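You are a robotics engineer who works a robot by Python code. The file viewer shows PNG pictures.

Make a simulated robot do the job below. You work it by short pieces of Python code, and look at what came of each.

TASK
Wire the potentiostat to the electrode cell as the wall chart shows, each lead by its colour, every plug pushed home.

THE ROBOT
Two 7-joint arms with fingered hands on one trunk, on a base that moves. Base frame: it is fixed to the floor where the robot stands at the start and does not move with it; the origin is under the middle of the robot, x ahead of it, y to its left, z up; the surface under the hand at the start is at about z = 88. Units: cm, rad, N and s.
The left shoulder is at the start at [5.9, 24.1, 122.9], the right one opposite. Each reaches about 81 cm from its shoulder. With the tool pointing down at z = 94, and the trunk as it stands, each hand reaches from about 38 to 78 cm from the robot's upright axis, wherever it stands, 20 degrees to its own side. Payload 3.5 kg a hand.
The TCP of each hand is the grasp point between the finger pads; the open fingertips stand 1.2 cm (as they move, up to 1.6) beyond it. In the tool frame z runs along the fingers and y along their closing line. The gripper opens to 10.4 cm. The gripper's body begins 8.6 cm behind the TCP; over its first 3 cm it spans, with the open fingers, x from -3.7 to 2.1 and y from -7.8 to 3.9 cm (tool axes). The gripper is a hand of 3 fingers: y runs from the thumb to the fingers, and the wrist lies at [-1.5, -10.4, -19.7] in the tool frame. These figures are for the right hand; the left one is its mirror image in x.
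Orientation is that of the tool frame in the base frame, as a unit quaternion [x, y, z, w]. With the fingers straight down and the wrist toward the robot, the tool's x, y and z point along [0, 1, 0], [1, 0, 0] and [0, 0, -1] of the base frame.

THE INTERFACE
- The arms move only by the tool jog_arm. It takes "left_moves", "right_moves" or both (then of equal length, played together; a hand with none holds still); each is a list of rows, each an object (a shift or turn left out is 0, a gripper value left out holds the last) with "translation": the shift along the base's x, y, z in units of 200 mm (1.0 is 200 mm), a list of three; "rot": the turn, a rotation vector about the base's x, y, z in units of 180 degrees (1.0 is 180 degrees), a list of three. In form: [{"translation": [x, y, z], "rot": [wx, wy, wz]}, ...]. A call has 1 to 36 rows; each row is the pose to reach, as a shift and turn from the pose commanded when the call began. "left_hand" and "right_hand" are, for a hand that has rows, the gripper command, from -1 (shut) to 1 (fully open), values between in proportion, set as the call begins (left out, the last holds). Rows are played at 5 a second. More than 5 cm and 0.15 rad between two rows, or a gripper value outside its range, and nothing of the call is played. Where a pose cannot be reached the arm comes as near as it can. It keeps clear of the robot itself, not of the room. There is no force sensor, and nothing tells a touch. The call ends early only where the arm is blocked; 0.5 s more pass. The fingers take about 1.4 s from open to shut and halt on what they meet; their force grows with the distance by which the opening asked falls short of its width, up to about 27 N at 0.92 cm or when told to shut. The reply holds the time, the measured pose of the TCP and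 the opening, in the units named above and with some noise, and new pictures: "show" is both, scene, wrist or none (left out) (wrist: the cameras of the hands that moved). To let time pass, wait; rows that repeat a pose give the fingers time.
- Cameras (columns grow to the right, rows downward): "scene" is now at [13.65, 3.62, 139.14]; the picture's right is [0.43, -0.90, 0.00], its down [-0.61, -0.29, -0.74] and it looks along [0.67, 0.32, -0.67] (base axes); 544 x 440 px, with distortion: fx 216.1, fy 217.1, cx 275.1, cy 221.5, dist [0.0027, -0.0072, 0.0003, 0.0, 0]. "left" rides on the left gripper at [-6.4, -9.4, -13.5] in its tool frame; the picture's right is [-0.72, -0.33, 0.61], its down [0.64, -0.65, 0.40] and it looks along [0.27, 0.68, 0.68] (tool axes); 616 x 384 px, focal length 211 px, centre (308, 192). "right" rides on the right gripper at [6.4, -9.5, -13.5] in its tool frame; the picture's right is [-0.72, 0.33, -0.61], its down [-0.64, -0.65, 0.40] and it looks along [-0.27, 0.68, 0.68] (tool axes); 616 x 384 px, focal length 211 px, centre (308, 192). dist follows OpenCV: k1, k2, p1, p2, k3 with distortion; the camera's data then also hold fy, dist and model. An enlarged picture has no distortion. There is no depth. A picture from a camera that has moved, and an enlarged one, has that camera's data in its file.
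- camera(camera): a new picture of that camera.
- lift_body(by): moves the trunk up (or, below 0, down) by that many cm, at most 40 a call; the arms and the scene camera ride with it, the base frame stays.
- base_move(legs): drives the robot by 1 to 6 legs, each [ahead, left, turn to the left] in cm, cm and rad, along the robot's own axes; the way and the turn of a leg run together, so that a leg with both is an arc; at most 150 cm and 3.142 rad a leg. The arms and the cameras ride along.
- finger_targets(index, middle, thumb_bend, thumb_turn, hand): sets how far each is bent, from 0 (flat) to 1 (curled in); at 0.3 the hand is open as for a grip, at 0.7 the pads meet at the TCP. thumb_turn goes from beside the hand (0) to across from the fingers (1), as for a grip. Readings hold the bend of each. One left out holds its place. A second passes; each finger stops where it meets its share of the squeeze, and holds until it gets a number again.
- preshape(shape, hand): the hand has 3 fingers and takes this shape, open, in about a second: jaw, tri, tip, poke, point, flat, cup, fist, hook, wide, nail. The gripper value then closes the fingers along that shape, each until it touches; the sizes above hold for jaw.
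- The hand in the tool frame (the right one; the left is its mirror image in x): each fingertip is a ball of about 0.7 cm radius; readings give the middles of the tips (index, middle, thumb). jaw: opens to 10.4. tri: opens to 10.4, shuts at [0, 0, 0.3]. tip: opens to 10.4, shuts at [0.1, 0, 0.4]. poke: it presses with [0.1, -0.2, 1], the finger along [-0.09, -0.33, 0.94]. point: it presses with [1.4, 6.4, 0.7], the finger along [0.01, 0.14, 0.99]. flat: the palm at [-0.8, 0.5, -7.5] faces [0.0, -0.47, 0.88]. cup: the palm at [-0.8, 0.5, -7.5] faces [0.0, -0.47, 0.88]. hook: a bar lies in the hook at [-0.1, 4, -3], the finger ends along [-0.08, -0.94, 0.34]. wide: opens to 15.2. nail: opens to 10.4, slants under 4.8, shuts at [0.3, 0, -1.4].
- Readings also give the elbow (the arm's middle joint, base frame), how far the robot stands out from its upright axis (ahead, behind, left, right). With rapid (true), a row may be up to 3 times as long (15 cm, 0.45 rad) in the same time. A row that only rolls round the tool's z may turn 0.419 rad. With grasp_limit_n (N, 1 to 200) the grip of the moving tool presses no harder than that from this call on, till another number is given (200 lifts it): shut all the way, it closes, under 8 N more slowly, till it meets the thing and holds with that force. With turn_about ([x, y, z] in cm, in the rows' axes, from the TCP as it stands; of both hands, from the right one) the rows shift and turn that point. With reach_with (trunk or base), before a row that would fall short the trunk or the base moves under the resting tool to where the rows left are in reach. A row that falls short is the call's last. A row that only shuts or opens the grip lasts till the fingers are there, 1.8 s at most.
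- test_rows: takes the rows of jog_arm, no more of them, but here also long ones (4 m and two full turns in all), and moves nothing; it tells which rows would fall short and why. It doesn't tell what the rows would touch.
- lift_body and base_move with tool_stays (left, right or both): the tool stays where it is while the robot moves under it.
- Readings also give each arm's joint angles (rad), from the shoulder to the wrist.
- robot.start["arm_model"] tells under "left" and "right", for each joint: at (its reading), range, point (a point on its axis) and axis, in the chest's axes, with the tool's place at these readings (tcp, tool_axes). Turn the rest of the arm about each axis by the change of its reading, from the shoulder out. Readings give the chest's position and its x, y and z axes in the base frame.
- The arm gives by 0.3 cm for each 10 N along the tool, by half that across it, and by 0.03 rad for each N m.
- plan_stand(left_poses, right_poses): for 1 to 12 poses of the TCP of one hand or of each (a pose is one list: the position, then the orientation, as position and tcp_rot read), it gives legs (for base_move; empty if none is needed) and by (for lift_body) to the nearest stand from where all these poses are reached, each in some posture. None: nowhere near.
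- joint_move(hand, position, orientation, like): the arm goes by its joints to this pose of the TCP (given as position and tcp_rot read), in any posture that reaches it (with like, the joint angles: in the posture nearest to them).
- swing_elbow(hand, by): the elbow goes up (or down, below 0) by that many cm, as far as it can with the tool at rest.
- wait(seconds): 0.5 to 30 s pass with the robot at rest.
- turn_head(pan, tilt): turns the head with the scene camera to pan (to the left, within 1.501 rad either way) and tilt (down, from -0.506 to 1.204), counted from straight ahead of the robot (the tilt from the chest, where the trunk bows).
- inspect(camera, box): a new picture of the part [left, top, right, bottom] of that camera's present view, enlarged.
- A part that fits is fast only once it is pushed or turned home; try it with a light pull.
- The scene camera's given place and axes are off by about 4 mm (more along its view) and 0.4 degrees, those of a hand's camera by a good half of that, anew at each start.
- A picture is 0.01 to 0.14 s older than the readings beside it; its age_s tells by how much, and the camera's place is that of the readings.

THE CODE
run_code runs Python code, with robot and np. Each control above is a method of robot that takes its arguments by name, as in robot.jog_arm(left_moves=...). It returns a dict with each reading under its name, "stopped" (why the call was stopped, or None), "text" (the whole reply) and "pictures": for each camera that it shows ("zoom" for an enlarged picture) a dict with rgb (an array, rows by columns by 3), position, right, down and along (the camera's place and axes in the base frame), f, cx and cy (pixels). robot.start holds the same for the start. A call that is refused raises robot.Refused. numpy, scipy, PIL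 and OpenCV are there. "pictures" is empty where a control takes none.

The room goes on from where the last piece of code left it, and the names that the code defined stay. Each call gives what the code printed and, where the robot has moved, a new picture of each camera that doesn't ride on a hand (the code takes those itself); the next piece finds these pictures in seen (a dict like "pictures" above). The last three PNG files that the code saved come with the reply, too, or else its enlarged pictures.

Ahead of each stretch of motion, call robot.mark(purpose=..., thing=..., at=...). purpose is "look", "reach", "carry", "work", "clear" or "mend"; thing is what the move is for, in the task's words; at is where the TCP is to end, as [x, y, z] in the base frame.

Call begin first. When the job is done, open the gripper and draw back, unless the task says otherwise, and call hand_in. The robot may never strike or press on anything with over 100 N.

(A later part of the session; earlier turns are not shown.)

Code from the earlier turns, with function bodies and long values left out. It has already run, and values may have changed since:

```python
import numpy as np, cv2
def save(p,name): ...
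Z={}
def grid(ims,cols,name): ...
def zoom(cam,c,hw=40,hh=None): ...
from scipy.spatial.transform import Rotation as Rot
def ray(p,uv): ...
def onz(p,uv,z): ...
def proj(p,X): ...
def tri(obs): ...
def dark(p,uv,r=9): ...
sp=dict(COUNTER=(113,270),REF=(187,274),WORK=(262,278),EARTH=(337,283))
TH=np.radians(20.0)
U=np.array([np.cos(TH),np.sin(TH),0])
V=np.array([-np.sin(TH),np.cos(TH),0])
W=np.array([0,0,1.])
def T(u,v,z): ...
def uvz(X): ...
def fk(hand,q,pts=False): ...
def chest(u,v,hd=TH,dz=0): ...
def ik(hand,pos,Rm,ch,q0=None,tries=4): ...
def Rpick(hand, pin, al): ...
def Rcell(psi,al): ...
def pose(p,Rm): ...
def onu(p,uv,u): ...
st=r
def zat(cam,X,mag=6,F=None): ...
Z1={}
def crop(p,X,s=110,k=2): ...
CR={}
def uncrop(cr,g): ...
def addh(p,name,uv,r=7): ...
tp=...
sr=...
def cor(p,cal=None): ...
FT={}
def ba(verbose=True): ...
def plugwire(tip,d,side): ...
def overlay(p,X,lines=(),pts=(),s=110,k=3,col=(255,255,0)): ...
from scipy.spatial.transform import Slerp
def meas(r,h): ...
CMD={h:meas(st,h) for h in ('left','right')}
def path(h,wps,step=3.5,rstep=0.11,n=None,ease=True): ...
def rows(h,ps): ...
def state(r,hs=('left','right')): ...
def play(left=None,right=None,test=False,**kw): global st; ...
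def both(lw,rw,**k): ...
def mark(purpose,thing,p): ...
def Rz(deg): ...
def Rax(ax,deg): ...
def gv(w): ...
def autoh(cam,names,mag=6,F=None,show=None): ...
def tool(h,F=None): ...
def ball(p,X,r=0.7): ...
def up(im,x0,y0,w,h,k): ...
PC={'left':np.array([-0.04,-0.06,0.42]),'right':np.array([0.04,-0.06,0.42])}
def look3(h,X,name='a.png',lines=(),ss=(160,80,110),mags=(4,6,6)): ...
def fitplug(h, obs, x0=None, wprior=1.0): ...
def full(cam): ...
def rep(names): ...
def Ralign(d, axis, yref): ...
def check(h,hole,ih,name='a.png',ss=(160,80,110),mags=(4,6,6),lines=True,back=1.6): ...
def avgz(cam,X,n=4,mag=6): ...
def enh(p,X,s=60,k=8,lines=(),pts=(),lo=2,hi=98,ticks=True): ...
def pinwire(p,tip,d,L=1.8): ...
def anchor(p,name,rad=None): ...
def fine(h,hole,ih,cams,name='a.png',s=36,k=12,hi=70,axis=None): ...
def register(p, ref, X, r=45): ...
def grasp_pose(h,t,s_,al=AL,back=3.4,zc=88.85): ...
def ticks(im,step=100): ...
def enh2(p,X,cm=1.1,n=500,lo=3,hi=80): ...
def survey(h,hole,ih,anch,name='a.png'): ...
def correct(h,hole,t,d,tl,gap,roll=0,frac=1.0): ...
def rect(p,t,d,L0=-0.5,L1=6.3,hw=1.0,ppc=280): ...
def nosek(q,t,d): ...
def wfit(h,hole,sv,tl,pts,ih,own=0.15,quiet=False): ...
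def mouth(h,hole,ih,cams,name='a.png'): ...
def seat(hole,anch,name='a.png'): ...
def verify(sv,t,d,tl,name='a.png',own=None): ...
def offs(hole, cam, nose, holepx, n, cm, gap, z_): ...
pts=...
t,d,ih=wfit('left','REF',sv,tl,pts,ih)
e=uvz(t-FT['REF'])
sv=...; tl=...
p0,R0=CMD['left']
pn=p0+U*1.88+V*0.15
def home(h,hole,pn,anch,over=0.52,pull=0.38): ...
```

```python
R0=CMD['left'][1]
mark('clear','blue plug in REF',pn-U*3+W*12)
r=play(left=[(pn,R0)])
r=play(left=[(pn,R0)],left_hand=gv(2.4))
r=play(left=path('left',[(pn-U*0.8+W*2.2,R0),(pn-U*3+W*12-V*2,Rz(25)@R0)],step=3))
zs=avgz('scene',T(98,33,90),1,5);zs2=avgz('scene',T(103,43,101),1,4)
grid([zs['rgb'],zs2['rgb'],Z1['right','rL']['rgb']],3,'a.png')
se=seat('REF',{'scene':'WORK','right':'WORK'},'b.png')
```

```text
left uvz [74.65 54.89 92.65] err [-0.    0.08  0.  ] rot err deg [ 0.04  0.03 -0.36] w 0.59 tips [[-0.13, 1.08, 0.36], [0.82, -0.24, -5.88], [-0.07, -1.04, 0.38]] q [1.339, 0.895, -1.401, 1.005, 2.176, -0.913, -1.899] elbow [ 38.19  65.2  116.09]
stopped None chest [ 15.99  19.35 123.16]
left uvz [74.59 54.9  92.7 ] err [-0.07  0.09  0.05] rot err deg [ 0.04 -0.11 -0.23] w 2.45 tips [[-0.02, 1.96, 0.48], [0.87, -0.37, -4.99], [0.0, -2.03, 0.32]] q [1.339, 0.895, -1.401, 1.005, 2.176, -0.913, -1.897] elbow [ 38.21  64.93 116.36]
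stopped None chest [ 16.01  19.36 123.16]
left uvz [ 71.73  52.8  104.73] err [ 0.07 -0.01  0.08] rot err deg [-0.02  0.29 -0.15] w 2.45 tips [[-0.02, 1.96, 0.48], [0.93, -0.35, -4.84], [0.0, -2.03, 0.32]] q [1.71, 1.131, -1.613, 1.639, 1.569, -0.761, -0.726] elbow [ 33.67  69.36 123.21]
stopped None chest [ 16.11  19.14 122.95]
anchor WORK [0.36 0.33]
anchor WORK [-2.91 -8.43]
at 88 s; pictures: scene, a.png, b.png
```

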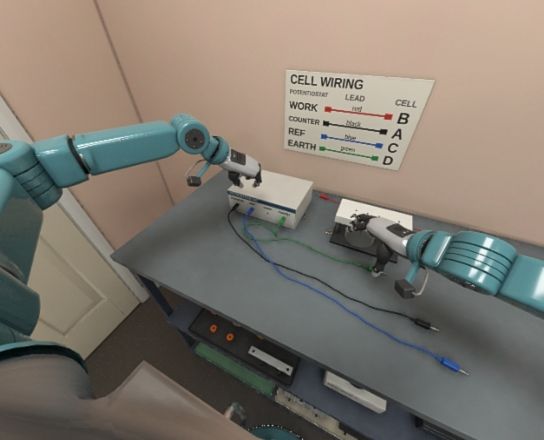

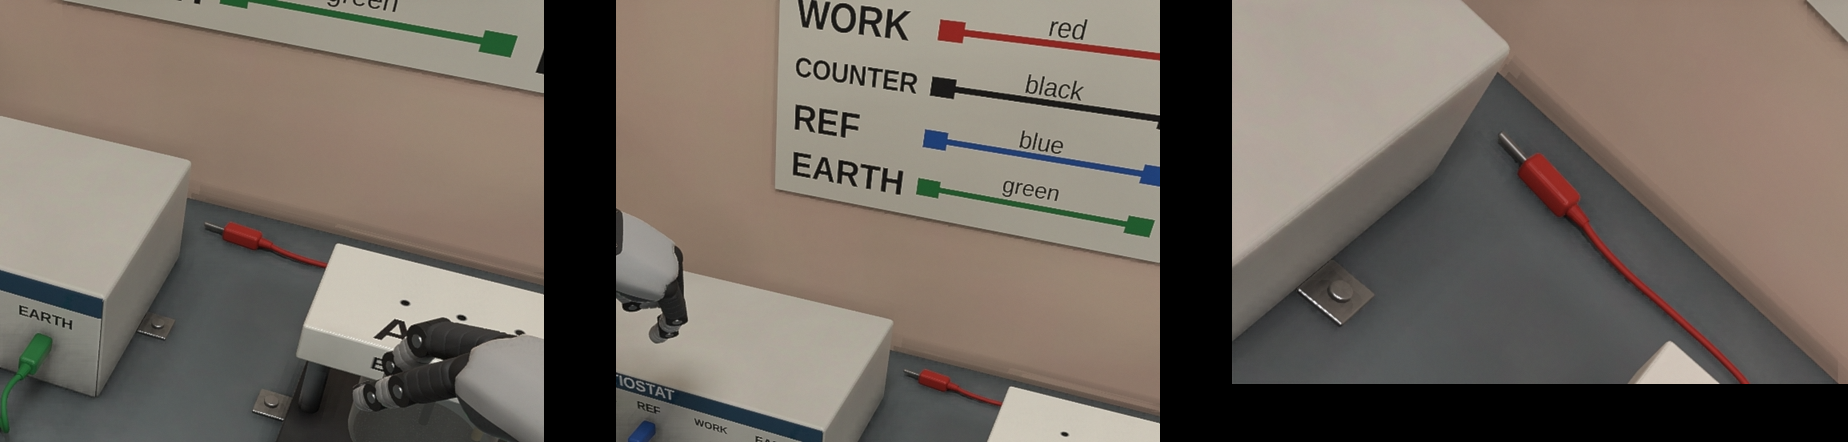

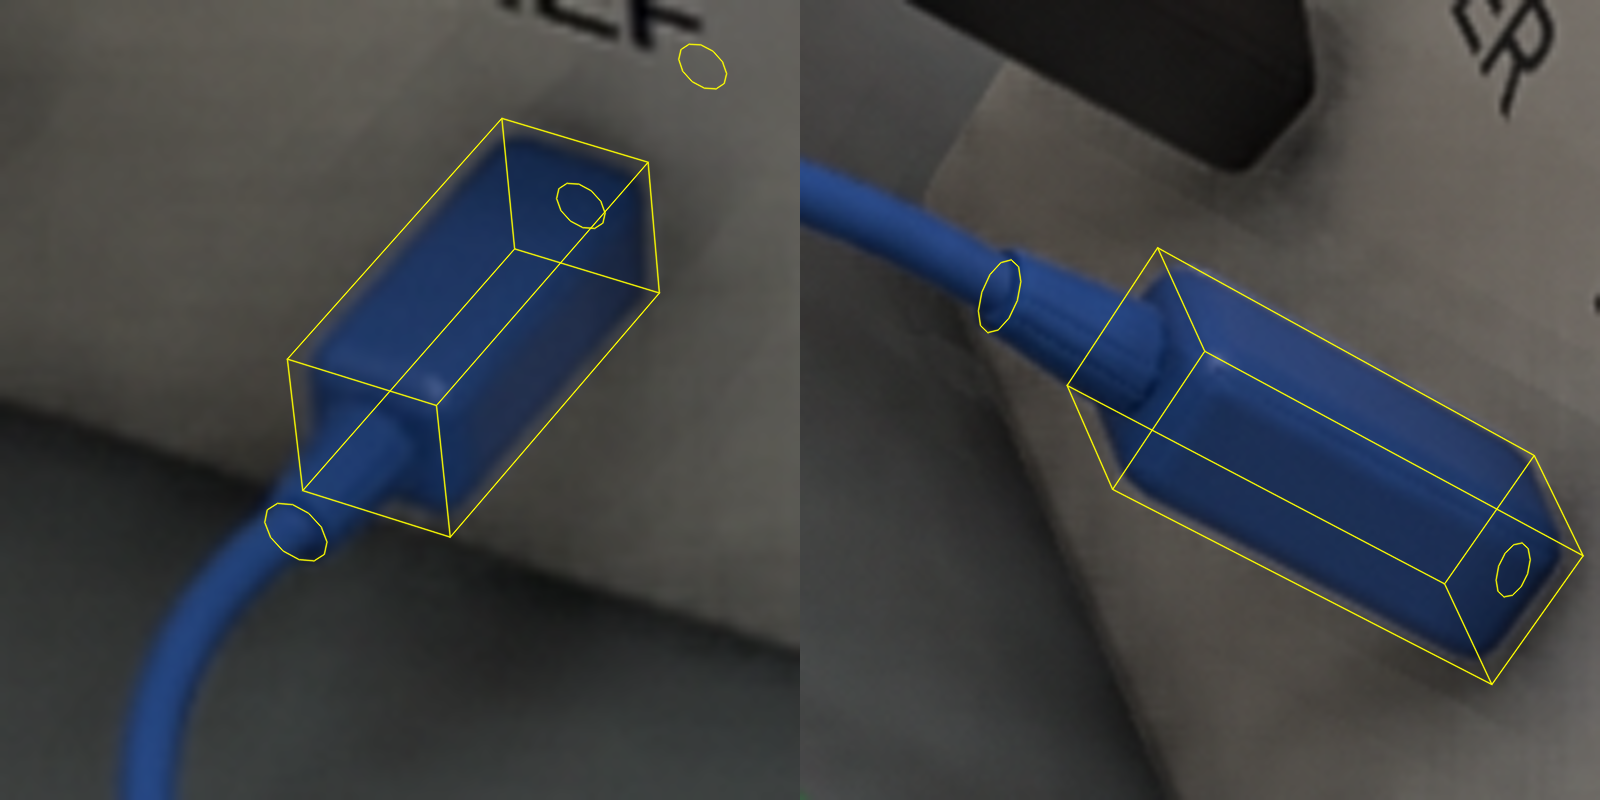

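```python
print('chart bl',*[uvz(x) if i==0 else x for i,x in enumerate(tri([(cor(zs2),(776-616,189)),(cor(Z['chart']),(122,355))]))])
zr=avgz('right',T(103,28,100),1,3)
print('green sq L',*[uvz(x) if i==0 else x for i,x in enumerate(tri([(cor(zs2),(928-616,188)),(cor(Z['chart']),(247,334))]))])
print('green sq R',*[uvz(x) if i==0 else x for i,x in enumerate(tri([(cor(zs2),(1139-616,227)),(cor(Z['chart']),(414,340))]))])
qr=cor(Z1['right','rL'])
print('edge',uvz(onz(qr,(1500-1232,75),88)),uvz(onz(qr,(1835-1232,380),88)),uvz(onz(cor(zs),(195,199),88)),uvz(onz(cor(zs),(540,283),88)))
print('pot rear top',uvz(tri([(cor(zs),(190,162)),(qr,(1509-1232,48))])[0]),'rear bottom',uvz(onz(qr,(1432-1232,177),88)))
print('cell rear left top',uvz(onz(cor(zs),(337,244),99.1)),uvz(onz(qr,(1670-1232,342),99.1)),'front left',uvz(onz(cor(zs),(304,326),99.1)))
for c,k in (('right','rL'),('scene','rL')):
    q=cor(Z1[c,k]);print(uvz(onz(q,uncrop(CR[c,k],tp[c,k]),88.6)),uvz(onz(q,uncrop(CR[c,k],sr[c,k]),88.6)))
print(uvz(FT['rLt']),uvz(FT['rLs']),[uvz(FT[k]) for k in 'ABCD'])
# hand's reach on the finger side, seen by the scene camera
tl=tool('left');zh=avgz('right',tl[0]-tl[1][:,2]*5,1,3);zh2=avgz('scene',tl[0]-tl[1][:,2]*5,1,5)
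g=lambda x,y,z:tl[0]+tl[1]@np.array([x,y,z])
ln=[(g(-0.7,y,1),g(-0.7,y,-10)) for y in (3,4,5)]+[(g(-0.7,2,z),g(-0.7,5,z)) for z in (0,-3,-6,-9)]
grid([overlay(zh2,g(0,1,-4),ln,s=190,k=2)[0],zr['rgb']],2,'a.png')
```

```text
chart bl [102.4   54.55 103.24] [0.01, 0.01]
green sq L [102.73  39.54 105.95] [0.01, 0.01]
green sq R [102.75  21.04 105.89] [0.0, 0.0]
edge [102.65  40.58  88.  ] [102.7  17.5  88. ] [102.64  40.31  88.  ] [102.72  12.72  88.  ]
pot rear top [94.35 39.14 96.59] rear bottom [94.11 38.94 88.  ]
cell rear left top [84.93 26.79 99.1 ] [85.02 26.79 99.1 ] front left [76.1 26.8 99.1]
[98.67 38.28 88.6 ] [98.07 32.65 88.6 ]
[98.38 38.12 88.6 ] [97.97 32.59 88.6 ]
[98.71 38.28 88.5 ] [98.42 32.67 88.28] [array([80.74, 21.87, 99.08]), array([80.75, 18.66, 99.08]), array([80.72, 15.44, 99.11]), array([80.72, 10.23, 99.11])]
at 88 s; pictures: a.png
```

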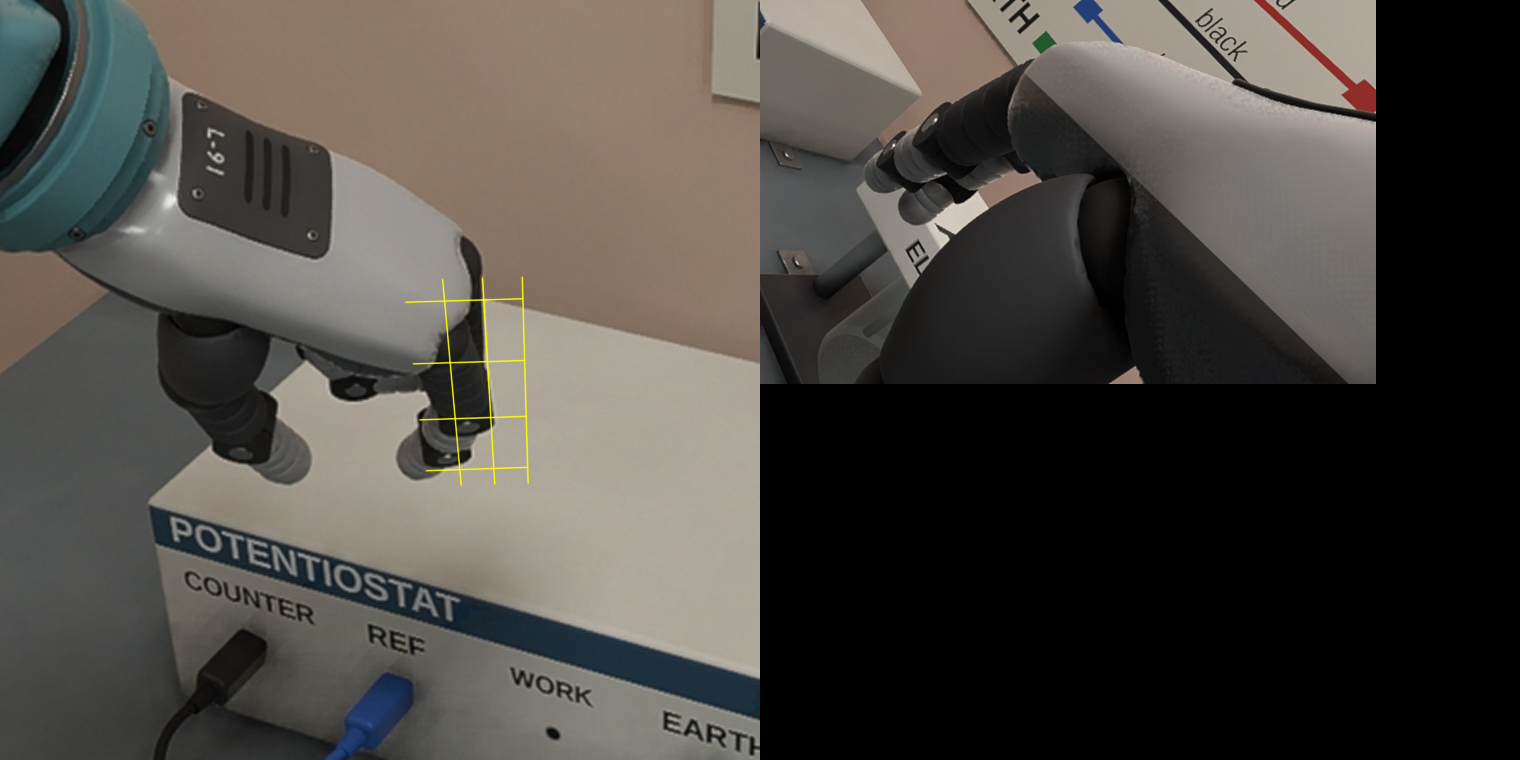

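```python
def boxwire(c,B,lo,hi):
    cs=[c+B@np.array([x,y,z]) for x in (lo[0],hi[0]) for y in (lo[1],hi[1]) for z in (lo[2],hi[2])]
    return [(cs[i],cs[j]) for i in range(8) for j in range(i+1,8) if bin(i^j).count('1')==1]
ims=[]
for h,cams in (('left',('scene',)),('right',('scene','left'))):
    F=full(h);B=np.c_[F['right'],F['down'],F['along']];c=np.array(F['position'])
    for cam in cams:
        try:
            z_=avgz(cam,c,1,6);q=cor(z_);s=min(190,int(5*q['f']/((c-q['position'])@q['along'])))
            ims.append(overlay(z_,c,boxwire(c,B,(-1.4,-1.4,-2.4),(1.4,1.4,0)),pts=[c],s=s,k=320/s)[0])
        except Exception as e: print(h,cam,e)
grid(ims,3,'a.png')
```

```text
right left OpenCV(4.12.0) /io/opencv/modules/imgproc/src/resize.cpp:4208: error: (-215:Assertion failed) !ssize.empty() in function 'resize'
at 88 s; pictures: a.png
```

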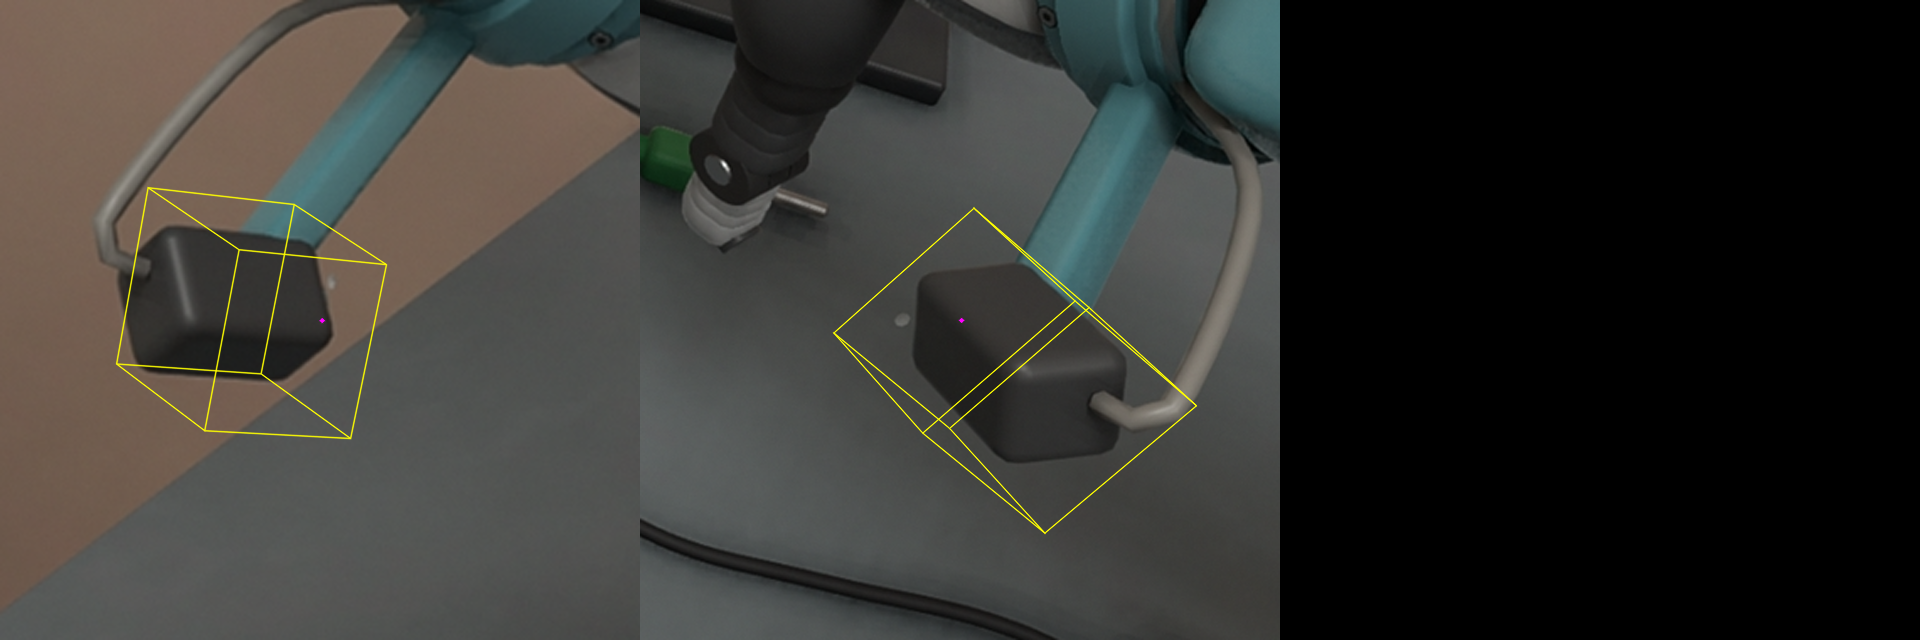

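```python
def spheres(h):
    al_=np.array([0.2685,0.6842,0.678]);c=np.array([-6.43,-9.48,-13.5])
    S_={'iPIP':((-0.7,3.15,-3),.95),'iMCP':((-1.0,3.0,-7.8),1.1),'mMCP':((1.7,3.0,-7.8),1.1),'mPIP':((1.5,2.2,-2.8),.95),'tIP':((0,-3,-1.3),.95),'tMCP':((0,-4.2,-4),1.2),'tB':((0,-4.2,-7),1.7),
        'cam1':(c-al_*1.0,1.35),'cam2':(c-al_*1.9,1.35),'camc':(c-al_*3.5,0.3),'wrist':((1.5,-10.4,-19.7),5.0)}
    for i,(x,y) in enumerate([(-1.1,2.9),(2.7,2.9),(-1.1,-6.8),(2.7,-6.8)]): S_['body%d'%i]=((x,y,-10),1.0)
    ax=np.array([0,0.685,0.729]);e1=np.array([1.,0,0]);e2=np.cross(ax,e1)
    for i,a in enumerate(np.linspace(0,2*np.pi,10,endpoint=False)): S_['ring%d'%i]=(np.array([1.5,-6.5,-15.5])+3.5*(e1*np.cos(a)+e2*np.sin(a)),1.0)
    m=np.array([1,1,1]) if h=='left' else np.array([-1,1,1])
    return {k:(np.array(v[0],float)*m,v[1]) for k,v in S_.items()}
BOX={'wall':((102.7,-200,0),(120,200,300)),'pot':((76.15,38.9,88),(94.3,64.9,97)),'lid':((76.1,5.3,96.9),(85.1,26.8,99.1)),'cellbody':((75.5,5,88),(85.6,27.2,96.9)),'table':((41,-100,0),(103,85,88))}
def clear(h,p,Rm,extra={}):
    out={}
    for n,(lo,hi) in {**BOX,**extra}.items():
        best=(99,'')
        for k,(c,r_) in spheres(h).items():
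            X=uvz(p+Rm@c);dd_=np.linalg.norm(np.maximum(0,np.maximum(np.array(lo)-X,X-np.array(hi))))-r_
            if dd_<best[0]: best=(round(float(dd_),1),k)
        out[n]=best
    return out
rt=T(98.6,38.25,88.6);rs_=T(98.08,32.62,88.6);dr=(rt-rs_)/np.linalg.norm(rt-rs_)
def redpose(al,yaw,lean,back=3.5,du=-0.2):
    gp=(rt+rs_)/2-dr*(back-2.85)+U*du;gp[2]=88.9
    d2=Rz(yaw)@dr;Rg=Rax(d2,-lean)@Rpick('left',d2,np.radians(al));return gp-Rg@PC['left'],Rg,gp
for al in (15,20,25,30):
    for yaw,lean in ((0,0),(0,4),(6,4),(10,6)):
        p,Rg,gp=redpose(al,yaw,lean);print(al,yaw,lean,uvz(Rg[:,2]),clear('left',p,Rg))
```

```text
15 0 0 [ 0.02  0.26 -0.97] {'wall': (0.5, 'mMCP'), 'pot': (3.4, 'tIP'), 'lid': (1.6, 'cam1'), 'cellbody': (3.3, 'cam1'), 'table': (1.6, 'tIP')}
15 0 4 [ 0.09  0.25 -0.96] {'wall': (0.8, 'iPIP'), 'pot': (3.1, 'body3'), 'lid': (0.5, 'cam1'), 'cellbody': (2.3, 'cam1'), 'table': (1.4, 'tIP')}
15 6 4 [ 0.06  0.26 -0.96] {'wall': (0.7, 'iPIP'), 'pot': (3.7, 'tIP'), 'lid': (1.1, 'cam2'), 'cellbody': (2.7, 'cam1'), 'table': (1.4, 'tIP')}
15 10 6 [ 0.08  0.27 -0.96] {'wall': (0.7, 'iPIP'), 'pot': (3.9, 'tIP'), 'lid': (1.1, 'cam2'), 'cellbody': (2.5, 'cam1'), 'table': (1.3, 'tIP')}
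20 0 0 [ 0.03  0.34 -0.94] {'wall': (0.6, 'mMCP'), 'pot': (3.5, 'tIP'), 'lid': (0.8, 'cam2'), 'cellbody': (2.4, 'cam1'), 'table': (1.6, 'tIP')}
20 0 4 [ 0.1   0.33 -0.94] {'wall': (0.9, 'iPIP'), 'pot': (3.5, 'tIP'), 'lid': (-0.3, 'cam2'), 'cellbody': (1.4, 'cam1'), 'table': (1.4, 'tIP')}
20 6 4 [ 0.06  0.34 -0.94] {'wall': (0.7, 'iPIP'), 'pot': (3.8, 'tIP'), 'lid': (0.5, 'cam2'), 'cellbody': (1.9, 'cam1'), 'table': (1.4, 'tIP')}
20 10 6 [ 0.07  0.35 -0.93] {'wall': (0.7, 'iPIP'), 'pot': (4.0, 'tIP'), 'lid': (0.8, 'cam2'), 'cellbody': (1.8, 'cam1'), 'table': (1.3, 'tIP')}
25 0 0 [ 0.04  0.42 -0.91] {'wall': (0.6, 'mMCP'), 'pot': (3.6, 'tIP'), 'lid': (-0.0, 'cam2'), 'cellbody': (1.4, 'cam1'), 'table': (1.5, 'tIP')}
25 0 4 [ 0.1   0.42 -0.9 ] {'wall': (0.9, 'iPIP'), 'pot': (3.6, 'tIP'), 'lid': (-0.9, 'cam2'), 'cellbody': (0.4, 'cam1'), 'table': (1.3, 'tIP')}
25 6 4 [ 0.06  0.42 -0.9 ] {'wall': (0.6, 'iPIP'), 'pot': (3.9, 'tIP'), 'lid': (0.3, 'cam2'), 'cellbody': (1.1, 'cam2'), 'table': (1.3, 'tIP')}
25 10 6 [ 0.06  0.43 -0.9 ] {'wall': (0.6, 'iPIP'), 'pot': (4.2, 'tIP'), 'lid': (0.9, 'camc'), 'cellbody': (1.1, 'cam2'), 'table': (1.2, 'tIP')}
30 0 0 [ 0.05  0.5  -0.87] {'wall': (0.7, 'iPIP'), 'pot': (3.8, 'tIP'), 'lid': (-0.3, 'cam2'), 'cellbody': (0.4, 'cam1'), 'table': (1.5, 'tIP')}
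30 0 4 [ 0.11  0.49 -0.86] {'wall': (0.9, 'iPIP'), 'pot': (3.8, 'tIP'), 'lid': (-0.9, 'cam2'), 'cellbody': (-0.5, 'cam1'), 'table': (1.3, 'tIP')}
30 6 4 [ 0.05  0.5  -0.86] {'wall': (0.6, 'iPIP'), 'pot': (4.1, 'tIP'), 'lid': (0.3, 'camc'), 'cellbody': (0.2, 'cam2'), 'table': (1.3, 'tIP')}
30 10 6 [ 0.05  0.51 -0.86] {'wall': (0.6, 'iPIP'), 'pot': (4.3, 'tIP'), 'lid': (1.1, 'camc'), 'cellbody': (0.7, 'cam2'), 'table': (1.1, 'tIP')}
at 88 s; pictures: none, as the robot has not moved
```

```python
pg,Rg,gp=redpose(18,0,1,back=3.85,du=-0.25);print(uvz(pg),clear('left',pg,Rg))
bx=st['robot x, y, heading'];b0=uvz([bx[0],bx[1],0]);print(b0,bx)
ihr=(np.array([-0.03,-0.05,0.4])+3.8*np.array([np.cos(np.radians(18)),0,np.sin(np.radians(18))]),np.array([np.cos(np.radians(18)),0,np.sin(np.radians(18))]))
Rw=Ralign(ihr[1],U,-V);pw=FT['WORK']+U*2.3-Rw@ihr[0]
for hd in (-30,-35,-40,-45):
  for du,dv in ((0,0),(1.5,0)):
    ch=chest(b0[0]+du,b0[1]+dv,TH+np.radians(hd),0)
    e,q=ik('left',pg,Rg,ch,q0=st['left_joint angles'],tries=1)
    el=ch[0]+ch[1]@fk('left',q,True)[2][3]
    e2,q2=ik('left',pw,Rw,ch,q0=q,tries=1)
    e3,q3=ik('right',*CMD['right'],ch,q0=st['right_joint angles'],tries=1)
    print(hd,du,'red',round(e,2),q,'elbow',uvz(el),'| work',round(e2,2),q2,'| obs',round(e3,2),q3[3].round(2))
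```

```text
[98.04 34.34 89.31] {'wall': (0.8, 'mMCP'), 'pot': (3.8, 'tIP'), 'lid': (0.8, 'cam1'), 'cellbody': (2.5, 'cam1'), 'table': (1.5, 'tIP')}
[12.26 18.97  0.  ] [5.03, 22.02, 0.345]
-30 0 red 1.21 [ 1.38  0.5  -1.29  0.2   0.89 -0.72  0.29] elbow [ 58.55  33.79 115.43] | work 0.0 [ 1.44  1.66 -1.75  1.42  2.43 -0.84 -1.85] | obs 0.0 1.23
-30 1.5 red 0.0 [ 1.42  0.54 -1.71  0.3   1.21 -0.72  0.39] elbow [ 60.23  35.04 115.71] | work 0.0 [ 1.76  1.73 -2.02  1.5   2.32 -0.86 -1.78] | obs 0.0 1.33
-35 0 red 0.0 [ 1.43  0.68 -1.79  0.37  1.28 -0.7   0.42] elbow [ 60.39  35.22 116.19] | work 0.0 [ 1.84  1.84 -2.06  1.45  2.3  -0.92 -1.8 ] | obs 1.14 1.17
-35 1.5 red 0.0 [ 1.44  0.83 -1.75  0.68  1.06 -0.77  0.64] elbow [ 61.83  39.46 117.24] | work 0.0 [ 1.92  1.91 -2.09  1.52  2.2  -0.94 -1.75] | obs 0.32 1.22
-40 0 red 0.0 [ 1.43  0.94 -1.75  0.67  1.1  -0.74  0.61] elbow [ 61.61  38.55 117.46] | work 0.0 [ 1.88  1.99 -2.04  1.46  2.23 -0.98 -1.8 ] | obs 2.4 1.14
-40 1.5 red 0.0 [ 1.41  1.02 -1.71  0.85  0.98 -0.8   0.73] elbow [ 62.66  41.01 117.86] | work 0.0 [ 0.69  1.95 -1.47  1.53 -0.02  0.72  0.76] | obs 1.53 1.18
-45 0 red 0.0 [ 1.4   1.12 -1.73  0.83  1.05 -0.75  0.69] elbow [ 62.3   39.71 118.24] | work 0.0 [ 0.72  1.99 -1.62  1.46  0.12  0.79  0.64] | obs 4.37 1.19
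-45 1.5 red 0.0 [ 1.39  1.19 -1.7   0.97  0.96 -0.8   0.79] elbow [ 63.27  41.63 118.67] | work 0.0 [ 0.76  2.03 -1.66  1.52  0.12  0.76  0.62] | obs 3.28 1.21
at 88 s; pictures: none, as the robot has not moved
```

```python
mark('reach','red lead, left plug',pg)
r=robot.base_move(legs=[[0,0,float(np.radians(-37))]],tool_stays='left');st=r;print(r['text'])
r=robot.turn_head(pan=0.95,tilt=0.68);st=r
for h in ('left','right'):
    p,Rm=meas(r,h);print(h,uvz(p),uvz(p-CMD[h][0]),np.degrees(Rot.from_matrix(Rm@CMD[h][1].T).as_rotvec()),uvz(tool(h)[0]))
```

```text
time_s: 94.0
left_position: [49.05, 74.5, 104.6]
left_tcp_rot: [0.881, 0.401, 0.227, -0.104]
left_grip_width: 2.45
left_shape: tip
left_bend: [0.6, 0.93, 0.6, 1.0]
left_fingertips: [[-0.02, 1.96, 0.48], [0.93, -0.35, -4.84], [0.0, -2.03, 0.32]]
left_joint angles: [1.742, 2.286, -1.59, 1.988, 1.688, -0.826, -0.946]
left_elbow: [7.77, 72.07, 121.48]
right_position: [54.84, 5.85, 100.17]
right_tcp_rot: [0.506, 0.844, 0.149, 0.091]
right_grip_width: 10.33
right_shape: jaw
right_bend: [0.3, 0.3, 0.3, 0.97]
right_fingertips: [[0.57, 5.8, 0.32], [-1.2, 5.92, 0.36], [-0.03, -5.95, 0.26]]
right_joint angles: [1.47, 0.635, -1.567, 1.909, -2.445, 0.693, -2.309]
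right_elbow: [23.22, -24.65, 117.28]
trunk travel left (down, up): [-32.3, 43.1]
robot x, y, heading: [4.76, 22.39, -0.294]
stands out: [58.8, 24.0, 65.1, 45.5]
chest position: [8.45, 21.16, 122.84]
chest axes: [[0.9508, -0.2899, -0.1096], [0.2917, 0.9565, 0.0], [0.1048, -0.0319, 0.994]]
head pan, tilt: [0.443, 0.738]
left [ 71.58  53.21 104.6 ] [-0.07  0.39 -0.05] [-0.07  0.2   0.24] [ 71.42  53.17 104.71]
right [ 53.54 -13.25 100.17] [-11.46 -31.25   0.17] [ -0.02  -0.2  -36.92] [ 53.56 -13.23 100.17]
at 95 s; pictures: scene
```

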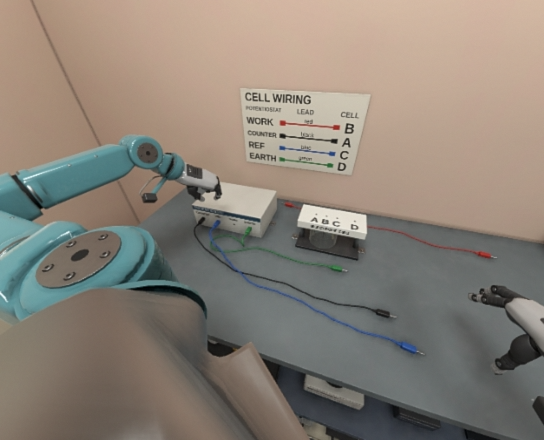

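```python
def resync(h):
    p,Rm=meas(st,h);p2,R2=tool(h);CMD[h]=((p+p2)/2,Slerp([0,1],Rot.from_matrix([Rm,R2]))(0.5).as_matrix())
resync('left');resync('right')
hov=pg+W*4.5-U*0.9
ps=path('left',[(T(84,41,104),Rz(-25)@Rg),(T(94.5,34.8,99),Rz(-2)@Rg),(hov,Rg)],step=3.0)
def minclear(h,ps,extra={}):
    cs=[clear(h,p,Rm,extra) for p,Rm in ps];return {n:min((c[n][0],c[n][1],i) for i,c in enumerate(cs)) for n in cs[0]}
print(len(ps),minclear('left',ps))
tr=robot.test_rows(left_moves=rows('left',ps+[(pg,Rg)]))['text'];print(tr)
if tr.startswith('every row'):
    r=play(left=ps)
    zl=avgz('left',gp,1,4);zs=avgz('scene',gp+W*2,1,6)
    c1=overlay(zl,gp,plugwire(rt,dr,W),s=160,k=2);c2=overlay(zs,gp+W*2,plugwire(rt,dr,W),s=160,k=2)
    grid([c1[0],c2[0],full('left')['rgb']],3,'a.png')
```

```text
14 {'wall': (1.7, 'mMCP', 13), 'pot': (3.7, 'tIP', 12), 'lid': (4.6, 'cam1', 13), 'cellbody': (6.8, 'cam1', 13), 'table': (6.0, 'tIP', 13)}
every row is in reach
left fingertips at the last pose, as now bent (base frame): [[82.1, 66.5, 89.0], [80.0, 65.1, 94.1], [78.4, 65.5, 89.0]]
left uvz [97.26 34.3  93.72] err [ 0.12 -0.04 -0.09] rot err deg [ 0.15  0.1  -0.14] w 2.4 tips [[-0.02, 1.96, 0.48], [0.93, -0.35, -4.84], [0.0, -2.03, 0.32]] q [1.443, 0.934, -1.518, 0.784, 0.942, -0.918, 0.565] elbow [ 60.33  41.02 118.22]
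stopped None chest [ 15.3   16.99 123.  ]
at 99 s; pictures: scene, a.png
```

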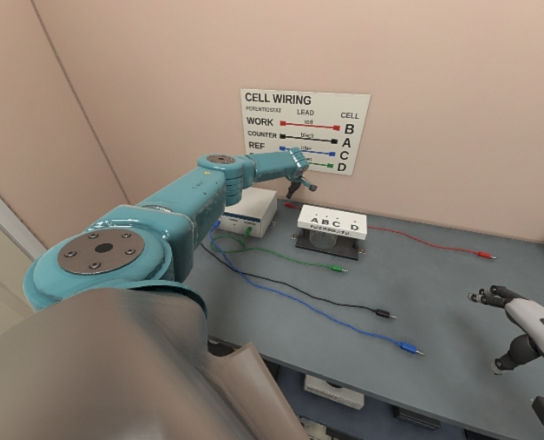

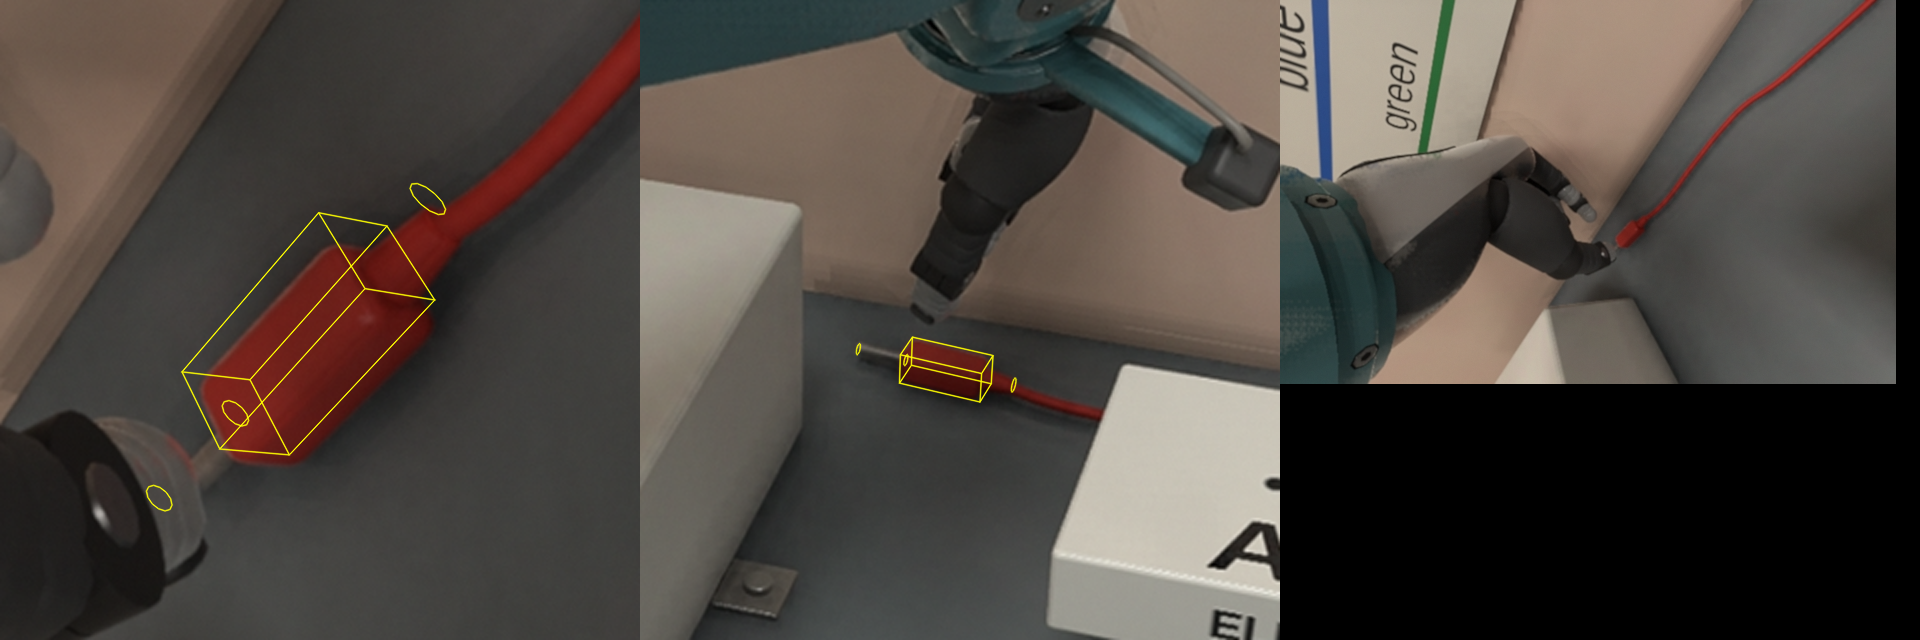

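```python
q=cor(zl)
s1=onz(q,uncrop(c1,(443,228)),88.6);a1=onz(q,uncrop(c1,(208,465)),88.6)
print('own: relief',uvz(s1),'pin',uvz(a1),'yaw',np.degrees(np.arctan2((a1-s1)@U,(a1-s1)@V)),'edge',uvz(onz(q,uncrop(c1,(282,2)),88)),uvz(onz(q,uncrop(c1,(2,428)),88)))
q=cor(zs);print('scene',uvz(onz(q,uncrop(c2,(218,348)),88.6)),uvz(onz(q,uncrop(c2,(373,385)),88.6)),'edge',uvz(onz(q,uncrop(c2,(170,291)),88)),uvz(onz(q,uncrop(c2,(630,365)),88)),'lid',uvz(onz(q,uncrop(c2,(483,365)),99.1)))
print(uvz(tool('left')[0]),uvz(CMD['left'][0]))
```

```text
own: relief [97.65 32.56 88.6 ] pin [98.29 37.26 88.6 ] yaw 7.719475474159399 edge [102.42  32.55  88.  ] [102.32  40.9   88.  ]
scene [98.66 38.28 88.6 ] [98.06 32.5  88.6 ] edge [102.61  41.26  88.  ] [102.84  24.24  88.  ] lid [85.01 26.8  99.1 ]
[97.11 34.21 93.76] [97.14 34.34 93.81]
at 99 s; pictures: none, as the robot has not moved
```

```python
pg,Rg,gp=redpose(17,0,0.5,back=3.85,du=-0.42);pg=pg-W*0.07
print(uvz(pg),clear('left',pg,Rg))
ps=[(pg+W*z-U*u,Rg) for z,u in ((3.6,0.45),(2.6,0.2),(1.7,0.05),(1.0,0),(0.45,0),(0.12,0),(0,0))]
print(minclear('left',ps))
r=play(left=ps)
zl=avgz('left',gp,1,4);zs=avgz('scene',gp+W*4,1,6)
grid([overlay(zl,gp,s=160,k=2)[0],overlay(zs,gp+W*4-V*4,s=200,k=1.6)[0]],2,'a.png')
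```

```text
[97.88 34.35 89.24] {'wall': (0.9, 'mMCP'), 'pot': (3.7, 'tIP'), 'lid': (0.9, 'cam1'), 'cellbody': (2.7, 'cam1'), 'table': (1.5, 'tIP')}
{'wall': (0.9, 'mMCP', 2), 'pot': (3.7, 'tIP', 0), 'lid': (0.9, 'cam1', 6), 'cellbody': (2.7, 'cam1', 6), 'table': (1.5, 'tIP', 6)}
left uvz [97.88 34.38 89.3 ] err [0.   0.03 0.06] rot err deg [ 0.16 -0.03 -0.1 ] w 2.4 tips [[-0.02, 1.96, 0.48], [0.93, -0.35, -4.84], [0.0, -2.03, 0.32]] q [1.354, 0.81, -1.478, 0.532, 1.009, -0.784, 0.466] elbow [ 60.6   37.29 115.85]
stopped None chest [ 15.29  16.98 123.01]
at 100 s; pictures: scene, a.png
```

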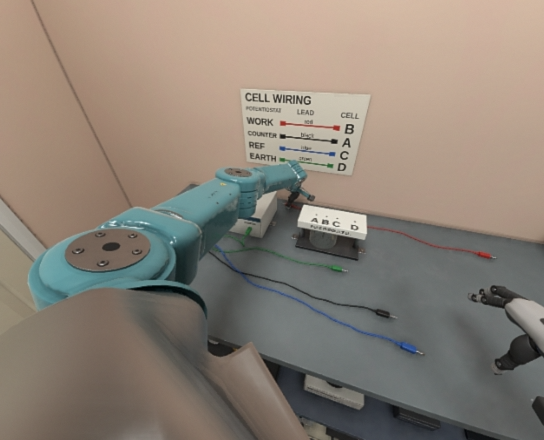

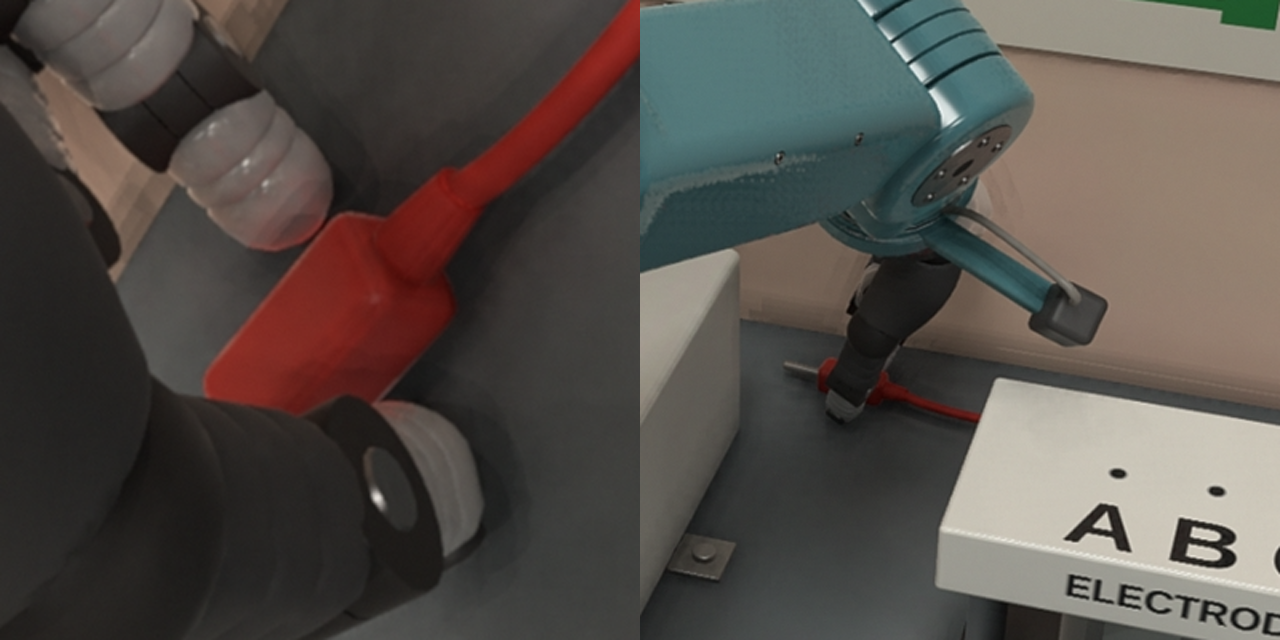

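```python
r=play(left=[CMD['left']],left_hand=-1)
tipsgap=r['left_fingertips'][0][1]-r['left_fingertips'][2][1]
a17=np.radians(16);dn=np.array([np.cos(a17),0,np.sin(a17)]);ihn=(np.array([-0.05,-0.08,0.4])+3.8*dn,dn)
Ri=Ralign(dn,U,-V);so=FT['WORK']-U*1.2-Ri@ihn[0]
ps=path('left',[(pg+W*2.5-U*0.3,Rg),(T(94,33.5,95),Rg),(T(80,33,96),Rz(-8)@Rg),(T(68.5,37,98),Rz(50)@Ri)],step=2.6)
print(len(ps),minclear('left',ps),tipsgap)
tr=robot.test_rows(left_moves=rows('left',ps))['text'];print(tr)
if tipsgap>1.8 and tr.startswith('every row'):
    mark('carry','red lead, left plug to WORK',so)
    r=play(left=ps)
    a=robot.inspect(camera='scene',box=[200,150,420,300])['pictures']['zoom']
    p,Rm=tool('left');zl=avgz('left',p,1,4)
    grid([a['rgb'],overlay(zl,p,plugwire(p+Rm@ihn[0],Rm@ihn[1],Rm[:,1]),s=160,k=2)[0]],2,'a.png')
```

```text
left uvz [97.72 34.34 89.27] err [-0.16 -0.01  0.03] rot err deg [ 0.14  0.16 -0.23] w 1.09 tips [[-0.12, 1.15, 0.44], [0.85, -0.41, -4.7], [-0.04, -1.51, 0.28]] q [1.354, 0.81, -1.478, 0.534, 1.009, -0.784, 0.466] elbow [ 60.6   37.29 115.85]
stopped None chest [ 15.27  16.98 123.01]
15 {'wall': (1.0, 'mMCP', 0), 'pot': (3.7, 'tIP', 0), 'lid': (2.0, 'cam1', 0), 'cellbody': (2.5, 'iPIP', 7), 'table': (2.9, 'tIP', 0)} 2.66
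every row is in reach
left fingertips at the last pose, as now bent (base frame): [[52.7, 57.9, 97.6], [51.1, 58.0, 102.8], [50.3, 58.9, 97.7]]
left uvz [68.69 37.01 98.15] err [0.19 0.01 0.15] rot err deg [ 0.12 -0.33 -0.03] w 0.99 tips [[-0.04, 0.89, 0.47], [0.77, -0.22, -5.84], [-0.21, -1.27, 0.25]] q [1.484, 1.936, -1.641, 2.349, 0.846, -0.873, 0.56] elbow [ 42.76  63.2  123.99]
stopped None chest [ 15.32  17.   122.96]
at 105 s; pictures: scene, a.png
```

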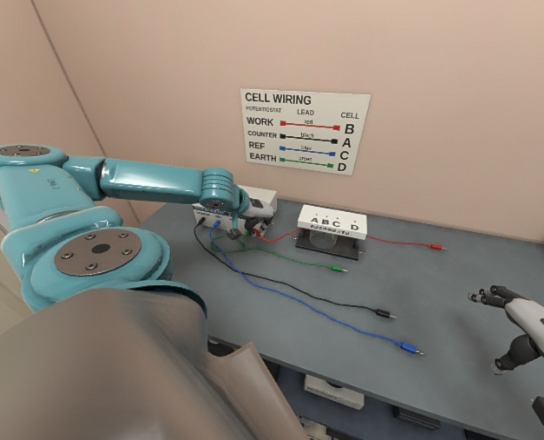

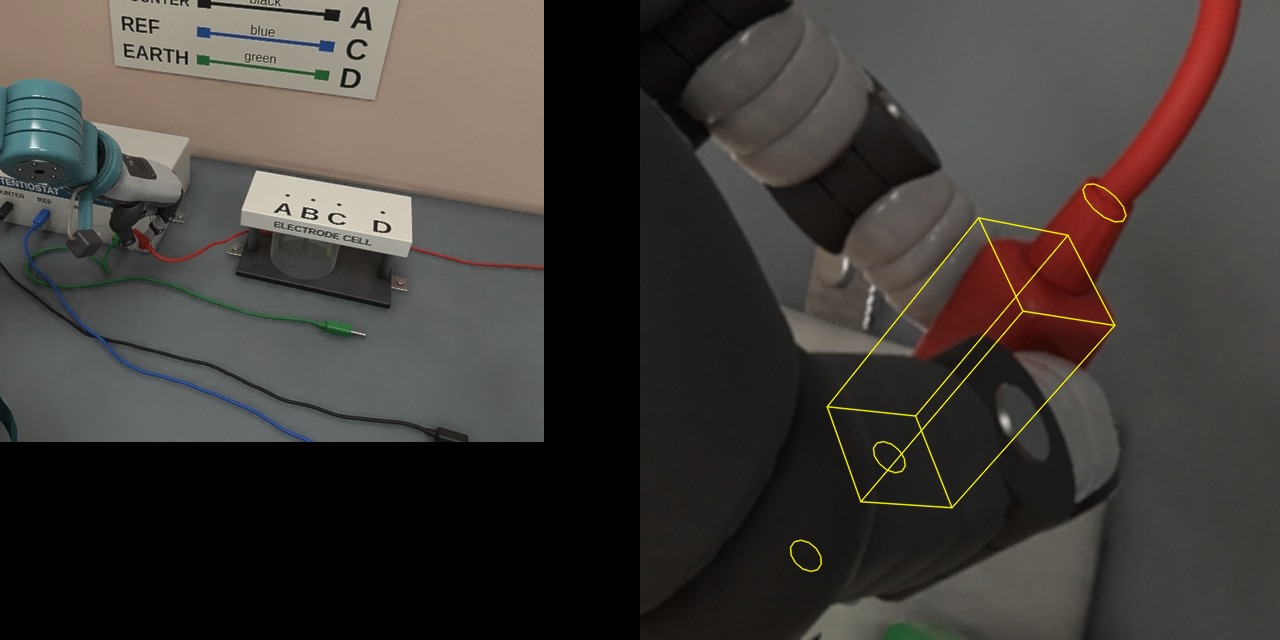

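```python
r=robot.base_move(legs=[[0,0,float(np.radians(37))]],tool_stays='left');st=r;print(r['stopped'],r['robot x, y, heading'],r['left_joint angles'])
r=robot.turn_head(pan=0.3,tilt=0.72);st=r
for h in ('left','right'):
    p,Rm=meas(r,h);print(h,uvz(p),uvz(p-CMD[h][0]),np.degrees(Rot.from_matrix(Rm@CMD[h][1].T).as_rotvec()),uvz(tool(h)[0]))
resync('left');resync('right')
p,Rm=tool('left');tip=p+Rm@ihn[0];dd=Rm@ihn[1]
o=look3('left',tip-2.6*dd,lines=plugwire(tip,dd,Rm[:,1]),ss=(170,90,190))
```

```text
None [5.16, 22.3, 0.344] [1.548, 0.796, -1.564, 1.813, 0.958, -0.99, 0.398]
left [68.59 36.8  98.23] [ 0.09 -0.2   0.23] [0.   0.   0.11] [68.62 36.69 98.18]
right [ 64.83  18.02 100.24] [11.29 31.26  0.07] [-0.    0.04 36.65] [ 64.77  18.01 100.11]
at 112 s; pictures: scene, a.png
```

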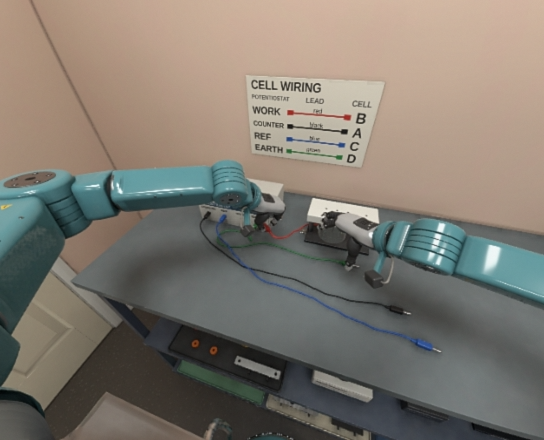

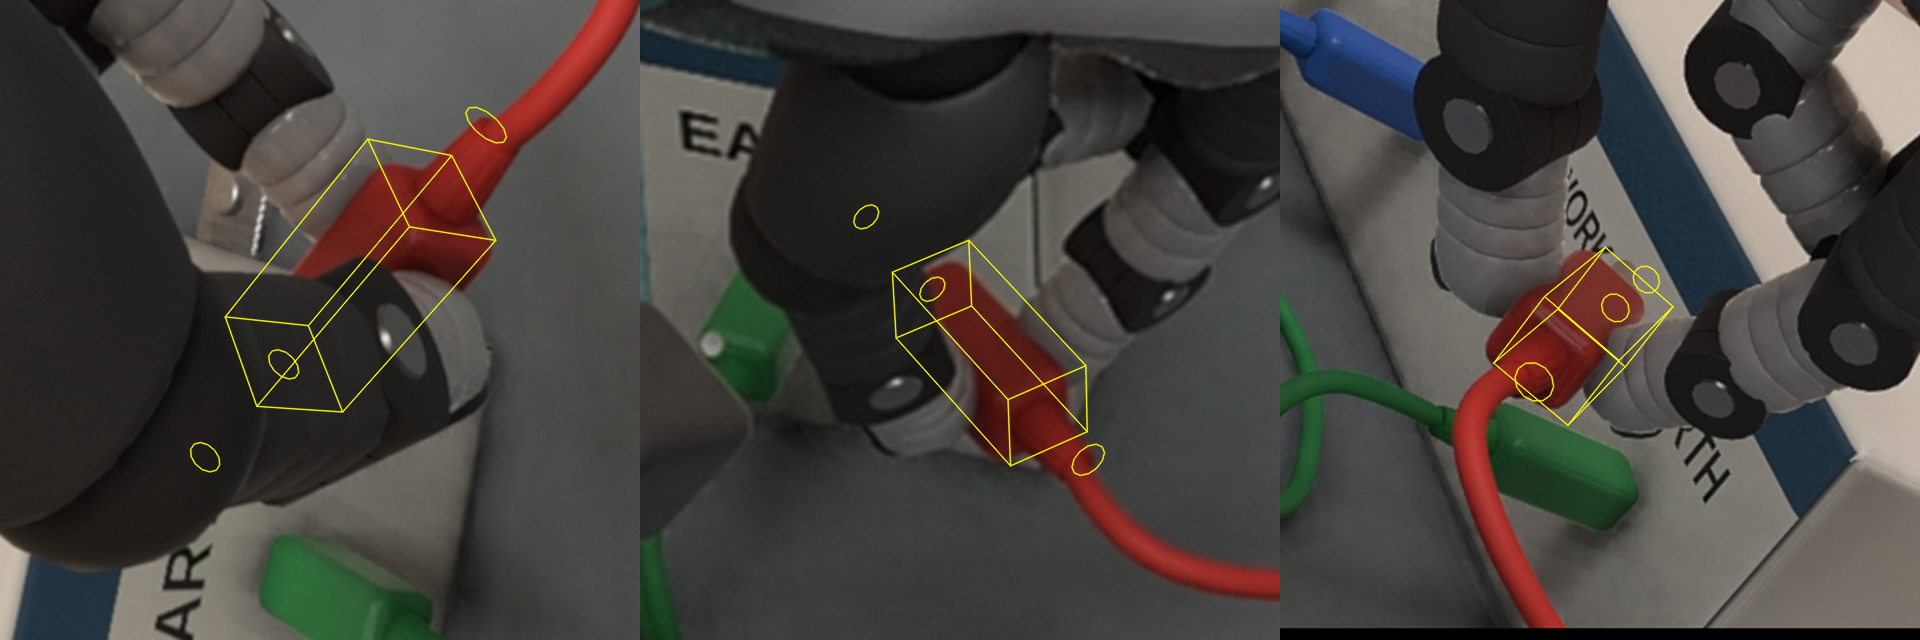

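```python
so=FT['WORK']-U*1.1-Ri@ihn[0]
ps=path('left',[(T(68,45,97),Rz(15)@Ri),(so-U*1.5+W*0.8+V*0.4,Rz(3)@Ri),(so,Ri)],step=2.4)
print(minclear('left',ps))
r=play(left=ps)
autoh('scene',['A','B'])
sv,tl=survey('left','WORK',ihn,{'right':'WORK'})
```

```text
{'wall': (29.9, 'mPIP', 10), 'pot': (3.3, 'mPIP', 10), 'lid': (9.1, 'iPIP', 0), 'cellbody': (9.0, 'iPIP', 0), 'table': (4.7, 'tIP', 10)}
left uvz [71.15 49.04 92.44] err [-0.06  0.19  0.03] rot err deg [ 0.04 -0.22 -0.11] w 1.2 tips [[-0.26, 0.9, 0.28], [0.77, -0.22, -5.84], [-0.08, -1.37, 0.16]] q [1.391, 0.831, -1.419, 1.082, 2.073, -1.075, -1.63] elbow [ 40.04  63.52 116.24]
stopped None chest [ 16.16  19.2  122.69]
scene A pred [265.25 230.48] found [ 0.14 -0.08]
scene B pred [264.1  229.84] found [ 0.43 -0.25]
anchor WORK [-3.75 -6.49]
at 115 s; pictures: scene, a.png
```

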